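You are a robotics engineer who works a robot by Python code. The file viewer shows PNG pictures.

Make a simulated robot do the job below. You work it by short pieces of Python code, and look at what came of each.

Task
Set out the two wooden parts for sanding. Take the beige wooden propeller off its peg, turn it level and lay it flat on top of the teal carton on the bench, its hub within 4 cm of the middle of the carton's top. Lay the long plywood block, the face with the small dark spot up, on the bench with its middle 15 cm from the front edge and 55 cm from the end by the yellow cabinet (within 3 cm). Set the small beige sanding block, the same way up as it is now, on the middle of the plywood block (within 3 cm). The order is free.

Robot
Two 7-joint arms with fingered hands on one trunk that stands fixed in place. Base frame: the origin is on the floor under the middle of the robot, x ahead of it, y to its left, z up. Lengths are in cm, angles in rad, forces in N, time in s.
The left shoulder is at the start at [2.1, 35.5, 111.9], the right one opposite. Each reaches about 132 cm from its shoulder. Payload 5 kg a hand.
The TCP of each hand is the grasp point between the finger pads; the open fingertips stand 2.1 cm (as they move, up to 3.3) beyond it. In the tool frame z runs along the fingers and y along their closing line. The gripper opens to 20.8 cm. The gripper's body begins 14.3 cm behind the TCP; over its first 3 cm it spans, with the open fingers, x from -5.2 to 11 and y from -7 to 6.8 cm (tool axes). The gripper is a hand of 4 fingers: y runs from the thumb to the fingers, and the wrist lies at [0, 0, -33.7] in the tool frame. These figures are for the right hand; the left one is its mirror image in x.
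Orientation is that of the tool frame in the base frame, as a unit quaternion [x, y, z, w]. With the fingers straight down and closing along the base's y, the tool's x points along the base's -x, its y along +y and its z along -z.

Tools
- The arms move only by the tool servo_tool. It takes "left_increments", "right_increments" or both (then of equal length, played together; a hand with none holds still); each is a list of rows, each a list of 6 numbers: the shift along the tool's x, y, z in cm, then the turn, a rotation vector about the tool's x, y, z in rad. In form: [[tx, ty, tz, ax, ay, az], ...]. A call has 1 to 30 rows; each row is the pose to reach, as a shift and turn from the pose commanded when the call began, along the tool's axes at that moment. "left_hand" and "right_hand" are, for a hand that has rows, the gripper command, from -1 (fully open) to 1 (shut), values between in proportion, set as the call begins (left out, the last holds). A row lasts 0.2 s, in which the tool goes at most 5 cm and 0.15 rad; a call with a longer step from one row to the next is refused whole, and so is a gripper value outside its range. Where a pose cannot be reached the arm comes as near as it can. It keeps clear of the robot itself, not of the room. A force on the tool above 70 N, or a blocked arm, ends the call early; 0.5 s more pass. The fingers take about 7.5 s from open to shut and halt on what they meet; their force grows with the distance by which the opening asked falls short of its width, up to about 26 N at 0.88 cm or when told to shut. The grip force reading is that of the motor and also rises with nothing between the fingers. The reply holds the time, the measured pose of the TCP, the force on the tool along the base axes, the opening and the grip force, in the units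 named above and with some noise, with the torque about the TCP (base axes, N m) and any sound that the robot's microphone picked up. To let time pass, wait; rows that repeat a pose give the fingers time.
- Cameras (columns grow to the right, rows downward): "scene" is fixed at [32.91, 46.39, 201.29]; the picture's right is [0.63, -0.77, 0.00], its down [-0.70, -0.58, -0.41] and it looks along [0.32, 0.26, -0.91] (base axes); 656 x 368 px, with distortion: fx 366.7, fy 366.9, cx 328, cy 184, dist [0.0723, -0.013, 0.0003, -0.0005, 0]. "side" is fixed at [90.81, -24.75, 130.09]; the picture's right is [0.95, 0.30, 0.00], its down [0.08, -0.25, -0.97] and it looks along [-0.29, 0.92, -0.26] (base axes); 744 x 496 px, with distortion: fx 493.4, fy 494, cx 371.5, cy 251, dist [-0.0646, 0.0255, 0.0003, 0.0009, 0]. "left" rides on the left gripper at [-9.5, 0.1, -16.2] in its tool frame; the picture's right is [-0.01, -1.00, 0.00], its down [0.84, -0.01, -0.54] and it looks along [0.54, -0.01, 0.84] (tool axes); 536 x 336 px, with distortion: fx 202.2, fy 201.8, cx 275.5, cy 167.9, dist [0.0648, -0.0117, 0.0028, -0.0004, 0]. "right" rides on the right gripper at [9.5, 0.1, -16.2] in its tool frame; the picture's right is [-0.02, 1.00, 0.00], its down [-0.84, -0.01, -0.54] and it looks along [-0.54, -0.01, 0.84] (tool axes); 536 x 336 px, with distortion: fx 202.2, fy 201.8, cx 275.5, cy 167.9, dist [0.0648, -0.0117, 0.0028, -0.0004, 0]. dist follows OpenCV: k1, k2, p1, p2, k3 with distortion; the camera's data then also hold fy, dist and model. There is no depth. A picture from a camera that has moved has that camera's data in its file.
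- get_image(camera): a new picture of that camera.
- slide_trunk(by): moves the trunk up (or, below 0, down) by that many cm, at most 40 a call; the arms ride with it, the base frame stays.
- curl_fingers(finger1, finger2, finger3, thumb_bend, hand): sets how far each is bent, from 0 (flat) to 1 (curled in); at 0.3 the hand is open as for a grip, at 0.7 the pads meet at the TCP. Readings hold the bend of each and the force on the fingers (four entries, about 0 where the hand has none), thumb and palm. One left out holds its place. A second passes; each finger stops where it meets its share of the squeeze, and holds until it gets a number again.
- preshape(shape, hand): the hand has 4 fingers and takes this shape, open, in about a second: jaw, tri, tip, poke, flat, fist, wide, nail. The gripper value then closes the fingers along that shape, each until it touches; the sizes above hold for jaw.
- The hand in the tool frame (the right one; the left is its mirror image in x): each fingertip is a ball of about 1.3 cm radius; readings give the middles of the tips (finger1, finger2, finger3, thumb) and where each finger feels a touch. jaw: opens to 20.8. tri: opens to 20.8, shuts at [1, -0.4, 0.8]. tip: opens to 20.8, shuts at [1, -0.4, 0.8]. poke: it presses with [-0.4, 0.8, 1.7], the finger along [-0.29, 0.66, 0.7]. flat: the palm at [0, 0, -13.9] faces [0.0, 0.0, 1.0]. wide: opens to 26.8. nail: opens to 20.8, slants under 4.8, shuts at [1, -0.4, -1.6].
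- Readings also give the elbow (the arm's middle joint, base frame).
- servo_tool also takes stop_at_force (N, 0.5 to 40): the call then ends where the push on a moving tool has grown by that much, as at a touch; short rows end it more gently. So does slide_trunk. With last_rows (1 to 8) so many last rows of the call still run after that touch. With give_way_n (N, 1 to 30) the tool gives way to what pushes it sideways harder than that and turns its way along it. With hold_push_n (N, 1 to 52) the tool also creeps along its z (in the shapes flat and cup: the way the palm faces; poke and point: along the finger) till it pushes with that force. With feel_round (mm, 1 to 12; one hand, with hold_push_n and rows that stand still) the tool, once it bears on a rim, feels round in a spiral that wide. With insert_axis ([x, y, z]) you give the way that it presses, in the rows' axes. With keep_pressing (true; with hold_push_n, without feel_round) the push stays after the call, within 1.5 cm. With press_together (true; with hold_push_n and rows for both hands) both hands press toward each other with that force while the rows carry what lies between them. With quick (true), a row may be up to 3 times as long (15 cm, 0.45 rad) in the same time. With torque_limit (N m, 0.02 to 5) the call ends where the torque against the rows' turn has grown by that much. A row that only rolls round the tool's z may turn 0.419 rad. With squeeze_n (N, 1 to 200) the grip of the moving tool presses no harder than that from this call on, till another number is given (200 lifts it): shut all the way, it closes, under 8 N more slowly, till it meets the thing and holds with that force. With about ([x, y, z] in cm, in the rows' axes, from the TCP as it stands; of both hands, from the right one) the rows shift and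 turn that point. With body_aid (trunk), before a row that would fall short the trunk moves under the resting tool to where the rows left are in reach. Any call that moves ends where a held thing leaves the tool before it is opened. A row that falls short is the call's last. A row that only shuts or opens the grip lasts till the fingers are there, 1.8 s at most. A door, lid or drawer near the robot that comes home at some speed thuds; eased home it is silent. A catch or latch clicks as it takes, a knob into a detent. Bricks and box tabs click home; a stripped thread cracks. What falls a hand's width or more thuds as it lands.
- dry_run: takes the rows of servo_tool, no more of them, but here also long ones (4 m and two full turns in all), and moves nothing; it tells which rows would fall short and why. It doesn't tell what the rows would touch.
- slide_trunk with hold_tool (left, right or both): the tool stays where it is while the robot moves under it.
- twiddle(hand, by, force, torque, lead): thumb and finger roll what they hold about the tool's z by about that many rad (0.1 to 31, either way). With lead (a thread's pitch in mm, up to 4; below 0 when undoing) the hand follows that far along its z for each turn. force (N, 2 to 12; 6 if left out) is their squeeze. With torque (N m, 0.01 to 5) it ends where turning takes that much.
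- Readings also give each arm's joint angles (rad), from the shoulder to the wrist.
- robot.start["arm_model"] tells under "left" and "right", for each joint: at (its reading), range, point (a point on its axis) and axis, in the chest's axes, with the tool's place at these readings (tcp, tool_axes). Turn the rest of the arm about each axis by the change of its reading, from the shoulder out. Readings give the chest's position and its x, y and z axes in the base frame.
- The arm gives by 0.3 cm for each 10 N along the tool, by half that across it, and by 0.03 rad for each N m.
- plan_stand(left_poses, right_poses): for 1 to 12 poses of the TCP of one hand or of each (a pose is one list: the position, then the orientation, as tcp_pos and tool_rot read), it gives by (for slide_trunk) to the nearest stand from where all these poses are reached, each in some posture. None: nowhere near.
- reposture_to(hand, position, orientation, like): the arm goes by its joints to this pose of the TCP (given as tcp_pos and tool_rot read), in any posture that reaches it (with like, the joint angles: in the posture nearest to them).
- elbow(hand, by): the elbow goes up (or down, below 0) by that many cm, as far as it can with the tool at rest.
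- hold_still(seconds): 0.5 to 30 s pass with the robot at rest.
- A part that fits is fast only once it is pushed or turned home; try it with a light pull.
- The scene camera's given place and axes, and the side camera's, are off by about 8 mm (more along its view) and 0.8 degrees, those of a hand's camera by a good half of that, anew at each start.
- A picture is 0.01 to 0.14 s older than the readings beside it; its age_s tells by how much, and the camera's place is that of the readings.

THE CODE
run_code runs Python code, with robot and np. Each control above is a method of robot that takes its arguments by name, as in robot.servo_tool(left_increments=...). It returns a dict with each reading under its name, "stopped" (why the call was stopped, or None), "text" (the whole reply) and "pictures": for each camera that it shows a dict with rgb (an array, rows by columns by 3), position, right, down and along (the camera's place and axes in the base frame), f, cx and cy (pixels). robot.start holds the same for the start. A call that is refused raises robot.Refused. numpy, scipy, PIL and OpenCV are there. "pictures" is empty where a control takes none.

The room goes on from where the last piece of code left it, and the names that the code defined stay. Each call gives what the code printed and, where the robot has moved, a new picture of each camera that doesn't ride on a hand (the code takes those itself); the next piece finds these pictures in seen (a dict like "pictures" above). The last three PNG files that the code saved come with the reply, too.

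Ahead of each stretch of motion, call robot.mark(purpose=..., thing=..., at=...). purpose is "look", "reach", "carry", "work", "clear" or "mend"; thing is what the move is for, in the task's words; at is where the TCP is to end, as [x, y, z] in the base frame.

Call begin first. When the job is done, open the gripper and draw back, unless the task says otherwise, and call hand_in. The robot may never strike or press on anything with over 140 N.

Request:
begin()

```text
The code runs in /workdir/runs/start0.
clock: 0.0
left_tcp_pos: [31.34, 87.31, 129.69]
left_tool_rot: [-0.413, 0.911, -0.001, 0.001]
left_ft_force: [-0.6, 0.5, -0.5]
left_wrist_torque: [0.05, -0.05, 0.03]
left_gripper_width: 20.76
left_finger_force: 0.0
left_shape: jaw
left_bend: [0.3, 0.3, 0.3, 0.3]
left_finger forces: [0.0, 0.1, 0.1, 0.0, 0.1, 0.0]
left_fingertips: [[-2.82, 11.74, 0.8], [2.93, 11.69, 0.79], [2.94, -11.71, 0.8], [-2.92, -11.71, 0.79]]
left_joint angles: [0.464, 2.293, -0.187, 1.44, -0.935, 1.967, -0.96]
left_elbow: [-9.26, 73.79, 143.05]
right_tcp_pos: [39.77, 24.4, 127.61]
right_tool_rot: [-0.413, 0.911, 0.001, 0.001]
right_ft_force: [0.4, 0.3, -0.1]
right_wrist_torque: [0.04, 0.02, 0.03]
right_gripper_width: 20.76
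right_finger_force: 0.1
right_shape: jaw
right_bend: [0.3, 0.3, 0.3, 0.3]
right_finger forces: [0.0, 0.0, 0.0, 0.1, 0.1, 0.0]
right_fingertips: [[2.96, 11.59, 0.84], [-2.9, 11.58, 0.89], [-2.88, -11.61, 0.93], [2.9, -11.73, 0.84]]
right_joint angles: [2.51, -0.218, -1.59, 1.148, -0.642, 1.723, 2.152]
right_elbow: [31.37, -21.06, 151.26]
trunk travel left (down, up): [-49.7, 12.4]
chest position: [0.22, 0.01, 111.85]
chest axes: [[1.0, 0.0, -0.0051], [0.0, 1.0, 0.0], [0.0051, 0.0, 1.0]]
at 0 s; pictures: scene, side
```

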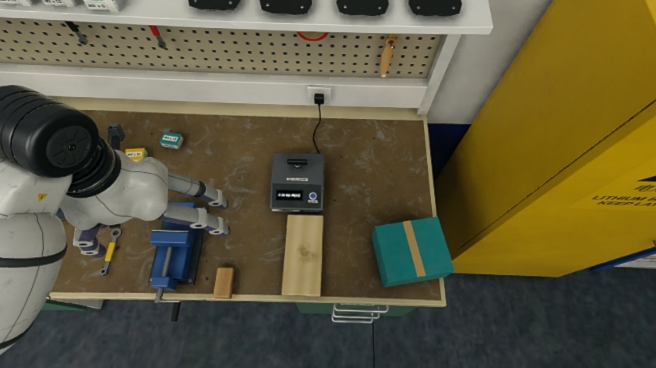

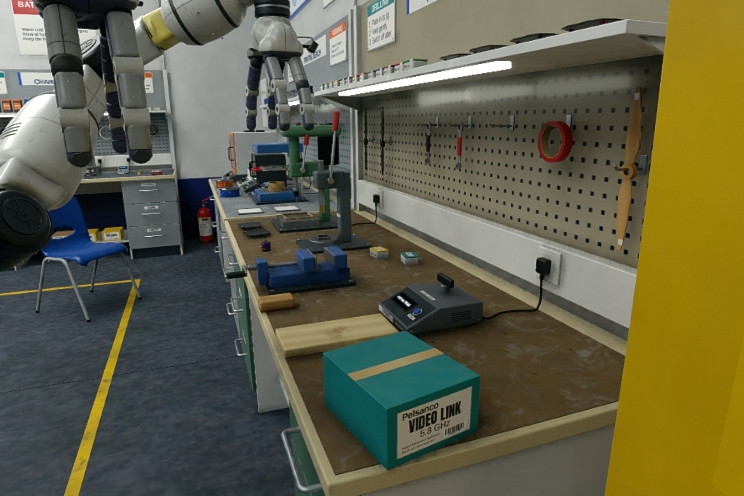

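```python
import cv2, pickle
from PIL import Image
print(robot.start.keys())
P={}
for c in ['scene','side','left','right']:
    r=robot.get_image(camera=c)
    p=r['pictures'][c]; P[c]=p
    print(c,{k:v for k,v in p.items() if k!='rgb'})
def up(rgb,box=None,s=2,name='a.png'):
    im=Image.fromarray(np.asarray(rgb).astype(np.uint8))
    if box: im=im.crop(box)
    im=im.resize((int(im.width*s),int(im.height*s)),Image.BICUBIC); im.save(name); return im
up(P['scene']['rgb'],None,2.5,'scene.png')
up(P['left']['rgb'],None,2,'left.png')
up(P['right']['rgb'],None,2,'right.png')
print(robot.start['arm_model'])
```

```text
dict_keys(['stopped', 'text', 'clock', 'left_tcp_pos', 'left_tool_rot', 'left_ft_force', 'left_wrist_torque', 'left_gripper_width', 'left_finger_force', 'left_shape', 'left_bend', 'left_finger forces', 'left_fingertips', 'left_joint angles', 'left_elbow', 'right_tcp_pos', 'right_tool_rot', 'right_ft_force', 'right_wrist_torque', 'right_gripper_width', 'right_finger_force', 'right_shape', 'right_bend', 'right_finger forces', 'right_fingertips', 'right_joint angles', 'right_elbow', 'trunk travel left (down, up)', 'chest position', 'chest axes', 'pictures', 'arm_model'])
scene {'position': array([ 32.91,  46.39, 201.29]), 'right': array([ 0.6331, -0.774 ,  0.    ]), 'down': array([-0.7044, -0.5762, -0.4145]), 'along': array([ 0.3209,  0.2624, -0.91  ]), 'f': 366.7, 'cx': 328.0, 'cy': 184.0, 'fy': 366.9, 'dist': array([ 0.0723, -0.013 ,  0.0003, -0.0005,  0.    ]), 'model': 'radial', 'age_s': 0.091}
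side {'position': array([ 90.81, -24.75, 130.09]), 'right': array([0.9538, 0.3005, 0.    ]), 'down': array([ 0.0772, -0.2452, -0.9664]), 'along': array([-0.2904,  0.9217, -0.2571]), 'f': 493.4, 'cx': 371.5, 'cy': 251.0, 'fy': 494.0, 'dist': array([-0.0646,  0.0255,  0.0003,  0.0009,  0.    ]), 'model': 'radial', 'age_s': 0.097}
left {'position': array([ 37.38,  94.52, 145.97]), 'right': array([ 7.617e-01, -6.480e-01,  2.000e-04]), 'down': array([-0.5461, -0.6415,  0.5388]), 'along': array([-0.349 , -0.4104, -0.8424]), 'f': 202.2, 'cx': 275.5, 'cy': 167.9, 'fy': 201.8, 'dist': array([ 0.0648, -0.0117,  0.0028, -0.0004,  0.    ]), 'model': 'radial', 'age_s': 0.098}
right {'position': array([ 33.56,  17.46, 143.92]), 'right': array([-0.7417,  0.6707,  0.0025]), 'down': array([0.5663, 0.6242, 0.5383]), 'along': array([ 0.3595,  0.4007, -0.8428]), 'f': 202.2, 'cx': 275.5, 'cy': 167.9, 'fy': 201.8, 'dist': array([ 0.0648, -0.0117,  0.0028, -0.0004,  0.    ]), 'model': 'radial', 'age_s': 0.1}
{'left': {'at': [0.46478, 2.29336, -0.18623, 1.43955, -0.93619, 1.96751, -0.95958], 'range': [[-1.15192, 2.96706], [-0.40143, 2.56563], [-2.56563, 2.56563], [0.03491, 2.51327], [-2.86234, 2.86234], [-2.00713, 2.00713], [-3.00197, 3.00197]], 'point': [[2.0, 26.86, 0.0], [2.0, 35.53, 0.0], [-2.53, 47.0, 9.04], [-9.61, 74.21, 31.3], [2.3, 80.22, 39.21], [30.89, 87.25, 51.71], [30.92, 87.25, 46.21]], 'axis': [[0.0, -1.0, 0.0], [0.894, 0.0, 0.4481], [0.2964, -0.7501, -0.5912], [0.1647, 0.6499, -0.742], [-0.8939, -0.2196, -0.3908], [-0.2381, 0.9712, -0.0012], [-0.005, 0.0, 1.0]], 'slides': [False, False, False, False, False, False, False], 'tcp': [31.06, 87.25, 18.0], 'tool_axes': [[-0.6587, -0.7524, -0.0033], [-0.7524, 0.6587, -0.0038], [0.005, 0.0, -1.0]]}, 'right': {'at': [2.50926, -0.21799,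 -1.59052, 1.14755, -0.64193, 1.72351, 2.15251], 'range': [[-1.15192, 2.96706], [-0.40143, 2.56563], [-2.56563, 2.56563], [0.03491, 2.51327], [-2.86234, 2.86234], [-2.00713, 2.00713], [-3.00197, 3.00197]], 'point': [[2.0, -26.86, 0.0], [2.0, -35.53, 0.0], [10.82, -32.22, 12.04], [30.99, -20.88, 39.44], [35.15, -6.9, 44.71], [39.47, 24.41, 49.63], [39.5, 24.42, 44.13]], 'axis': [[0.0, -1.0, 0.0], [0.8067, 0.0, -0.591], [0.577, 0.2163, 0.7876], [-0.8091, 0.0193, 0.5874], [0.135, 0.9789, 0.1537], [-0.9905, 0.1374, -0.0053], [0.0055, 0.0009, -1.0]], 'slides': [False, False, False, False, False, False, False], 'tcp': [39.65, 24.44, 15.91], 'tool_axes': [[-0.6591, -0.7521, -0.0043], [-0.7521, 0.6591, -0.0036], [0.0055, 0.0009, -1.0]]}}
at 0 s; pictures: scene.png, left.png, right.png
```

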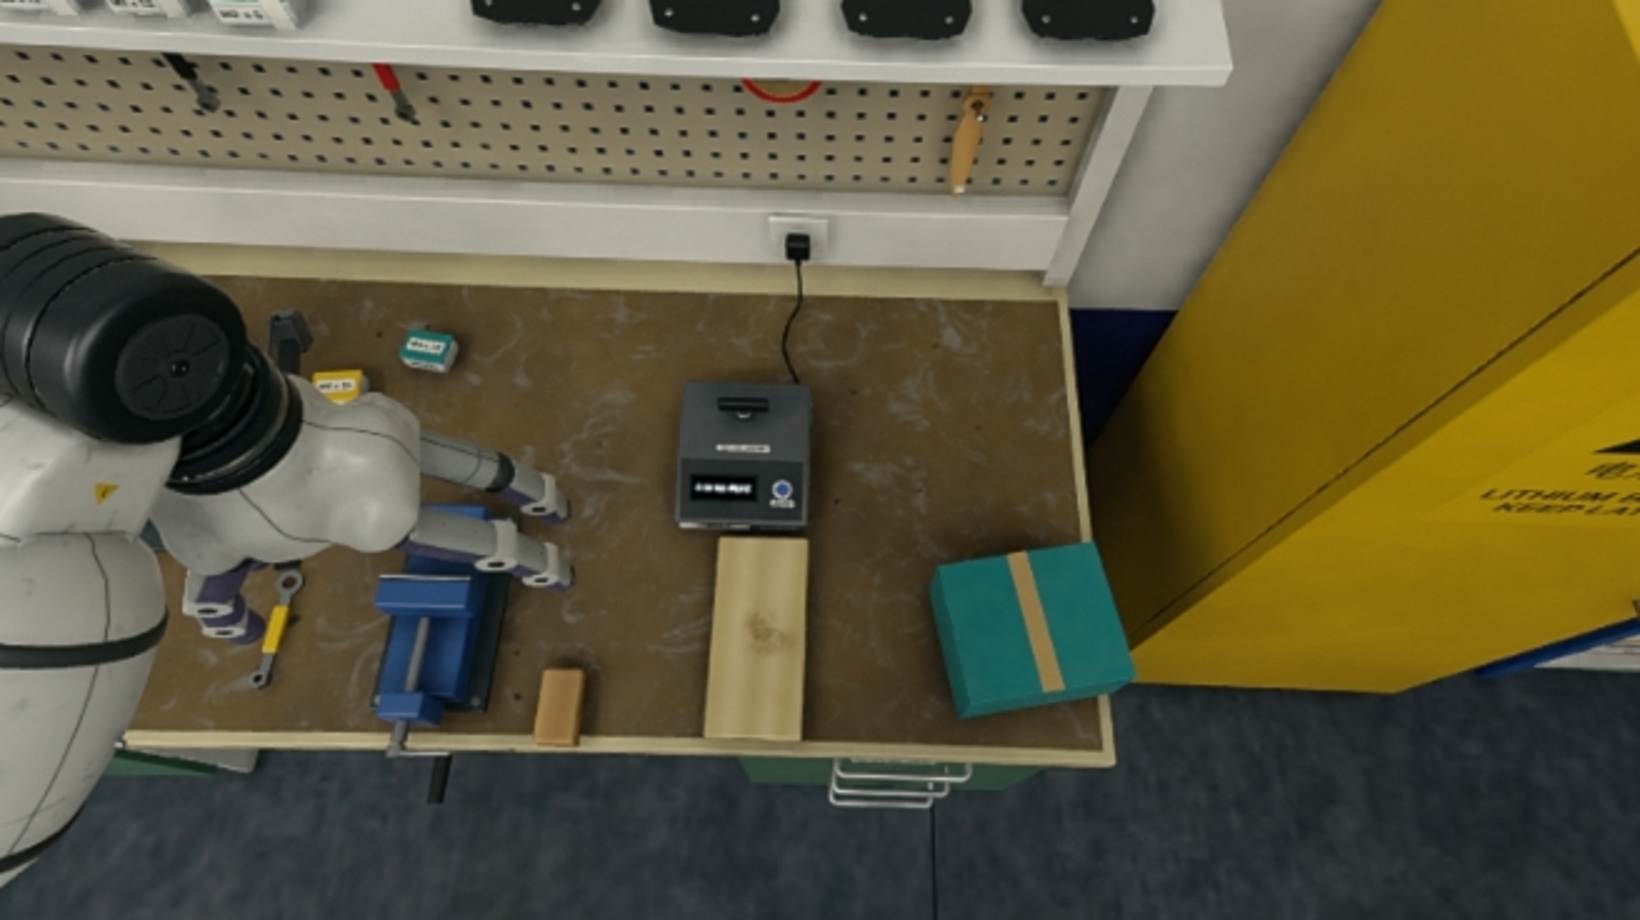

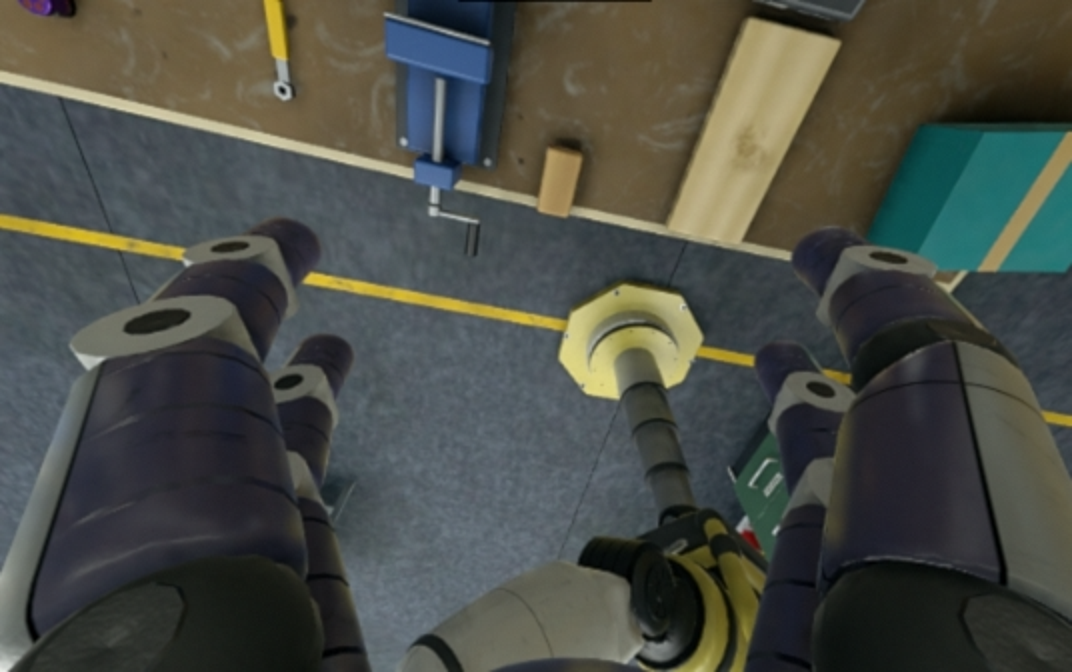

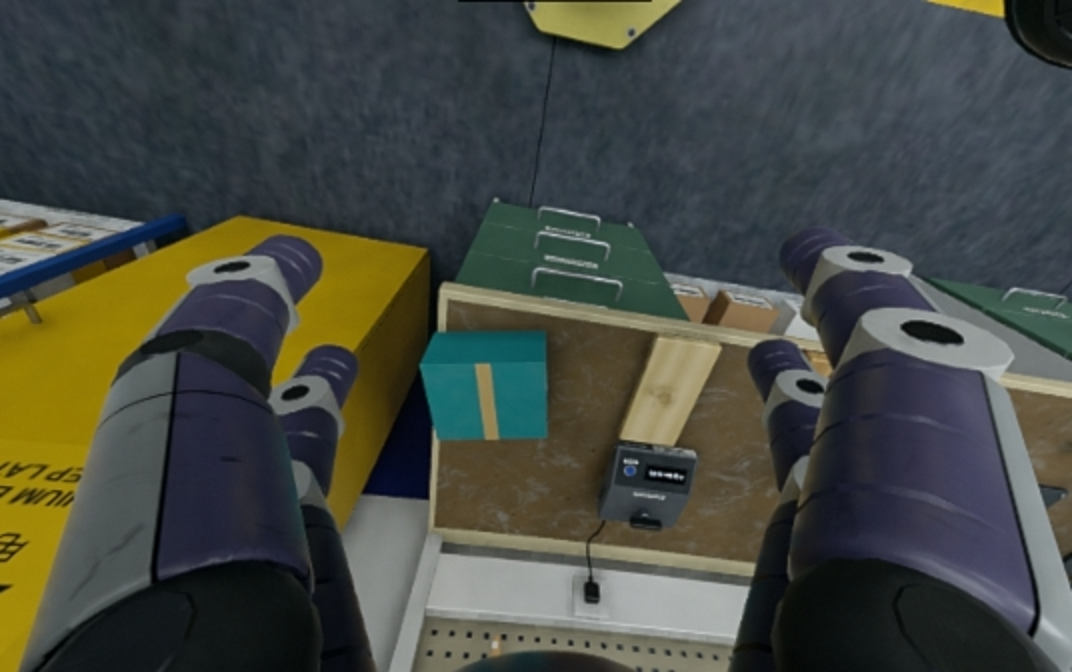

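```python
def avg(c,n=8):
    ims=[robot.get_image(camera=c)['pictures'][c] for i in range(n)]
    p=dict(ims[-1]); p['rgb']=np.mean([i['rgb'].astype(float) for i in ims],0)
    for k in ['position','right','down','along']:
        p[k]=np.mean([i[k] for i in ims],0)
    return p
for c in P: P[c]=avg(c,6)
P0=dict(P)
up(P['side']['rgb'],None,2,'side.png')
up(P['side']['rgb'],(580,70,690,260),6,'a.png')
up(P['scene']['rgb'],(360,20,420,90),12,'b.png')
print(robot.get_image(camera='side')['text'])
```

```text
taken
at 0 s; pictures: side.png, a.png, b.png
```

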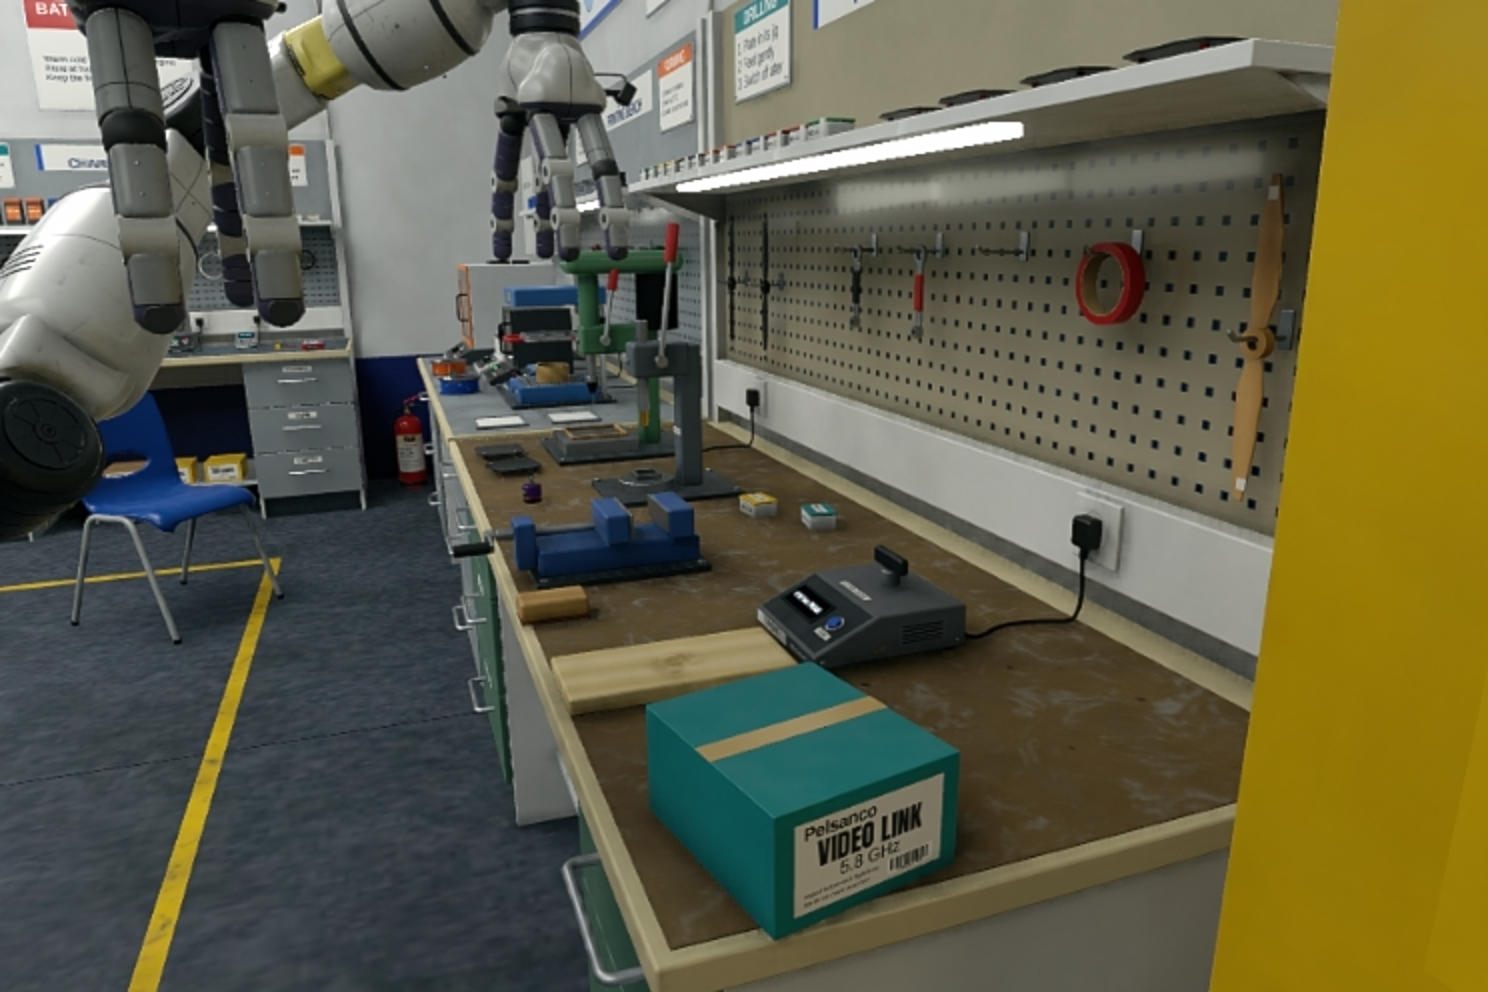

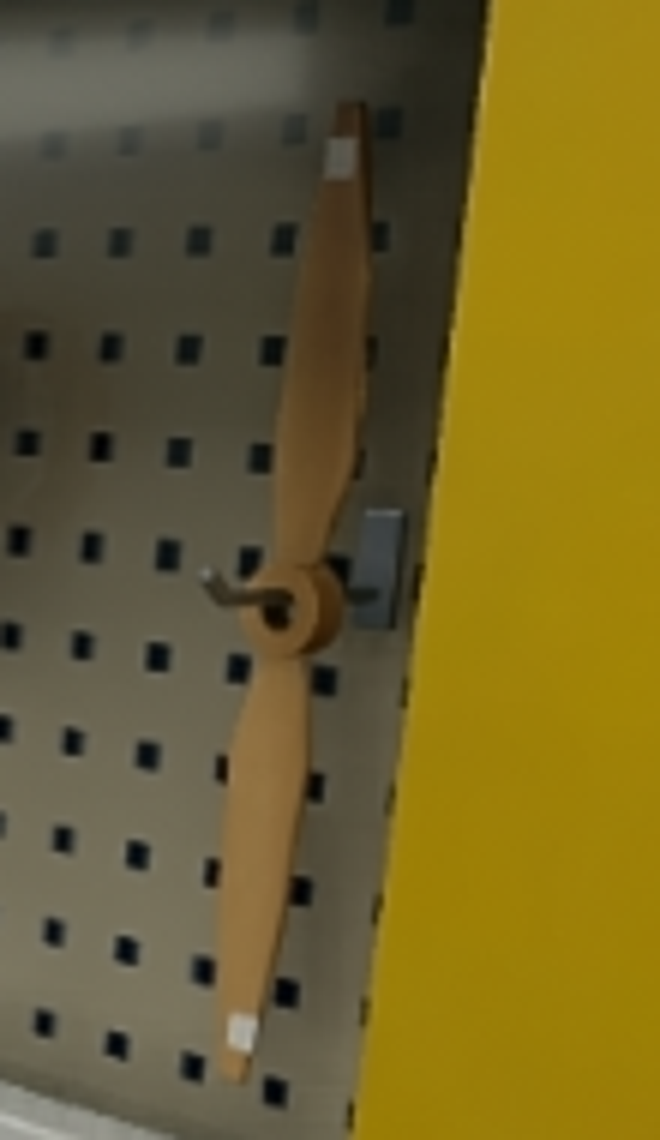

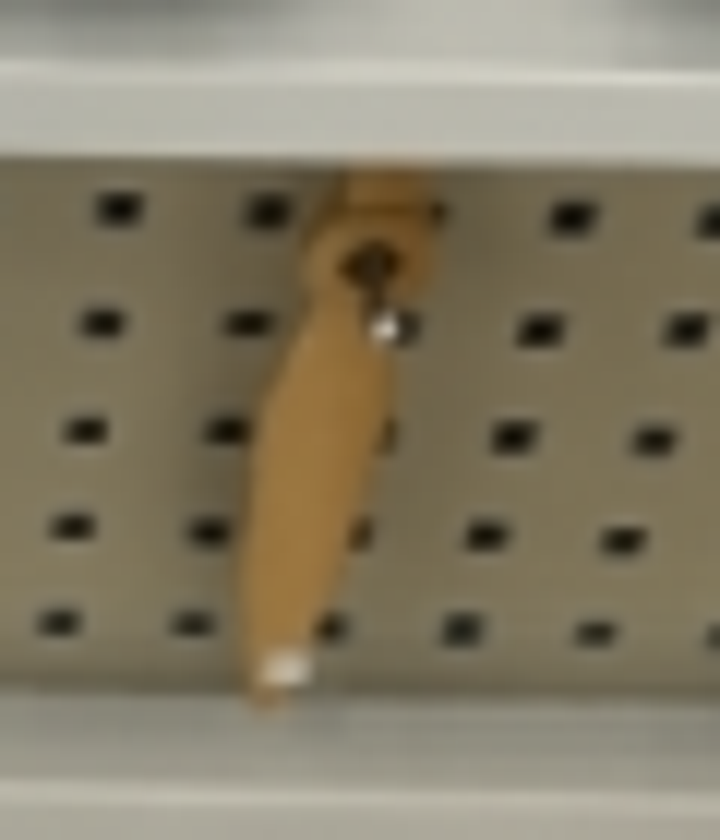

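```python
from scipy.spatial.transform import Rotation as Rot
from scipy.optimize import least_squares
def KD(p):
    return np.array([[p['f'],0,p['cx']],[0,p['fy'],p['cy']],[0,0,1.]]),np.array(p['dist'],float)
def RM(p):
    R=np.array([p['right'],p['down'],p['along']],float)
    u,s,v=np.linalg.svd(R); return u@v
def ray(p,uv):
    K,D=KD(p)
    x=cv2.undistortPointsIter(np.array([[uv]],float),K,D,None,None,(cv2.TERM_CRITERIA_COUNT|cv2.TERM_CRITERIA_EPS,100,1e-9))[0,0]
    d=RM(p).T@np.array([x[0],x[1],1.]); return np.array(p['position'],float),d/np.linalg.norm(d)
def proj(p,X):
    K,D=KD(p); X=np.atleast_2d(np.array(X,float))
    Xc=(X-p['position'])@RM(p).T
    uv=cv2.projectPoints(Xc,np.zeros(3),np.zeros(3),K,D)[0][:,0]
    return uv
def tri(obs):
    A=np.zeros((3,3));b=np.zeros(3)
    for p,uv in obs:
        o,d=ray(p,uv);M=np.eye(3)-np.outer(d,d);A+=M;b+=M@o
    X=np.linalg.solve(A,b)
    return X,[np.round(proj(p,X)[0]-uv,1) for p,uv in obs]
def onz(p,uv,z):
    o,d=ray(p,uv); return o+d*(z-o[2])/d[2]
from PIL import ImageDraw
def zoom(p,box,s,name,step=10,pts=None,gain=1):
    rgb=np.clip(np.asarray(p['rgb'],float)*gain,0,255).astype(np.uint8)
    im=Image.fromarray(rgb).crop(box); im=im.resize((im.width*s,im.height*s),Image.BICUBIC)
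    d=ImageDraw.Draw(im)
    for x in range((box[0]//step+1)*step,box[2],step):
        X=(x-box[0]+.5)*s; d.line([X,0,X,8],fill='red'); d.text((X+2,8),str(x),fill='red')
        for y in range((box[1]//step+1)*step,box[3],step):
            Y=(y-box[1]+.5)*s; d.point([(X,Y),(X+1,Y),(X-1,Y),(X,Y+1),(X,Y-1)],fill='red')
    for y in range((box[1]//step+1)*step,box[3],step):
        Y=(y-box[1]+.5)*s; d.line([0,Y,8,Y],fill='red'); d.text((10,Y-5),str(y),fill='red')
    if pts is not None:
        for u,v in proj(p,pts):
            X=(u-box[0]+.5)*s;Y=(v-box[1]+.5)*s; d.ellipse([X-2,Y-2,X+2,Y+2],outline='cyan')
    im.save(name)
zoom(P['scene'],(200,195,460,320),6,'a.png')
zoom(P['side'],(245,280,495,496),6,'b.png')
zoom(P['left'],(255,0,536,150),5,'c.png')
```

```text
at 0 s; pictures: a.png, b.png, c.png
```

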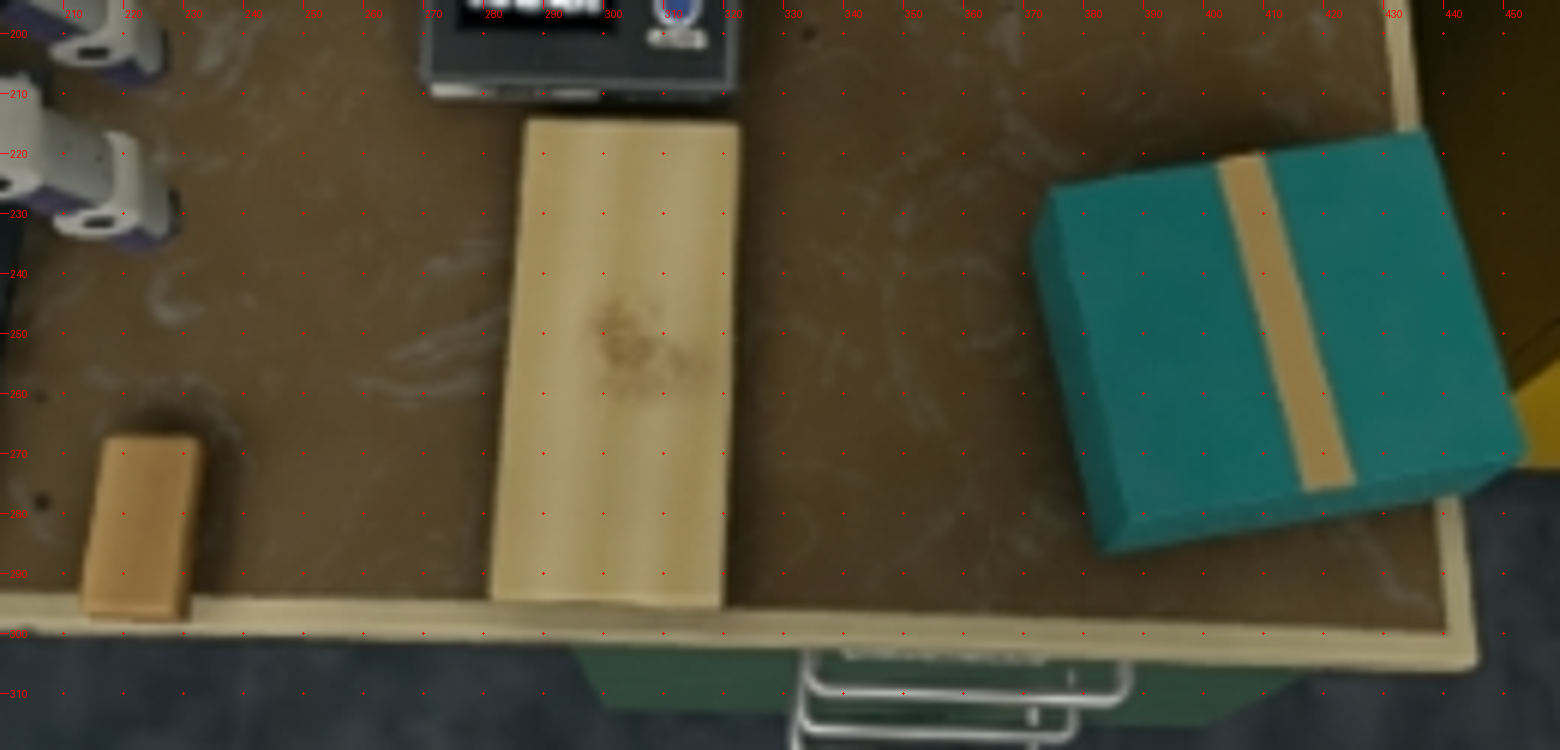

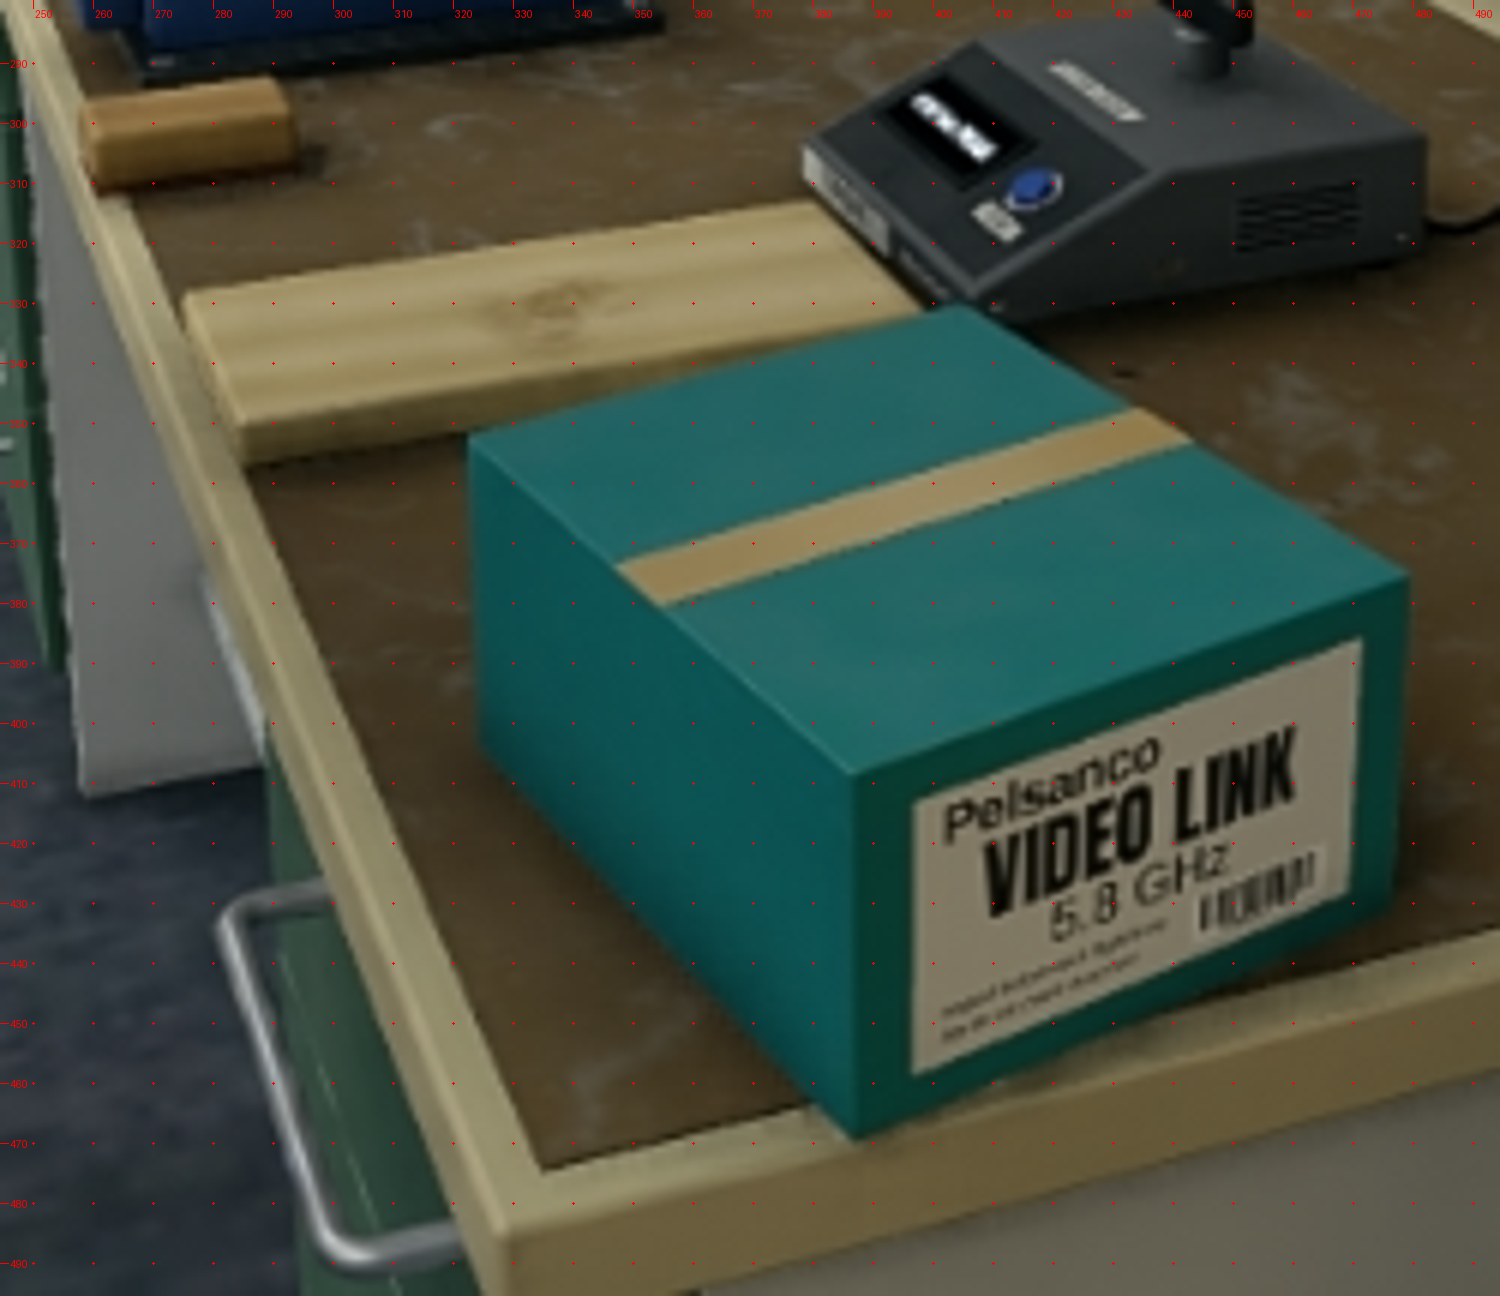

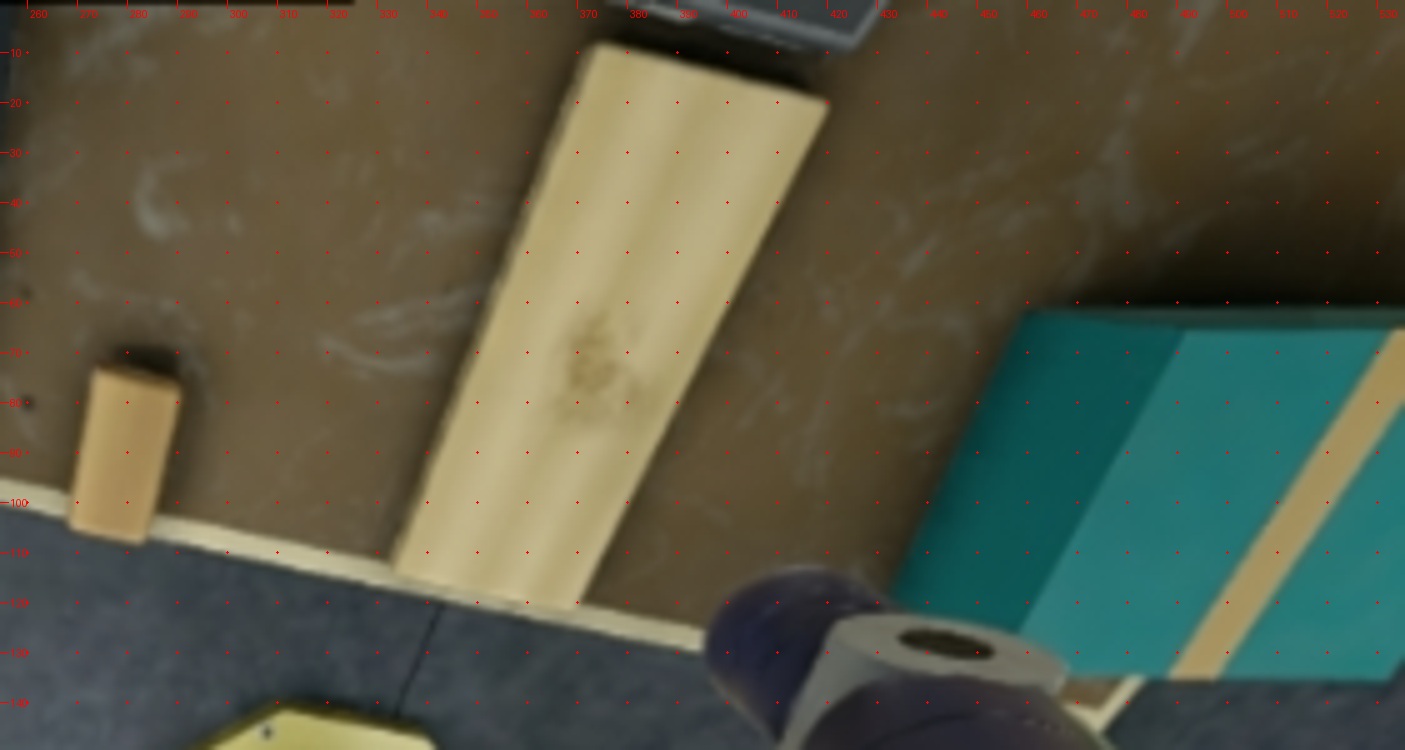

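```python
zoom(P['right'],(195,125,425,336),6,'a.png')
zoom(P['scene'],(255,75,460,220),7,'b.png')
zoom(P['side'],(360,230,650,420),5,'c.png',gain=1.3)
```

```text
at 0 s; pictures: a.png, b.png, c.png
```

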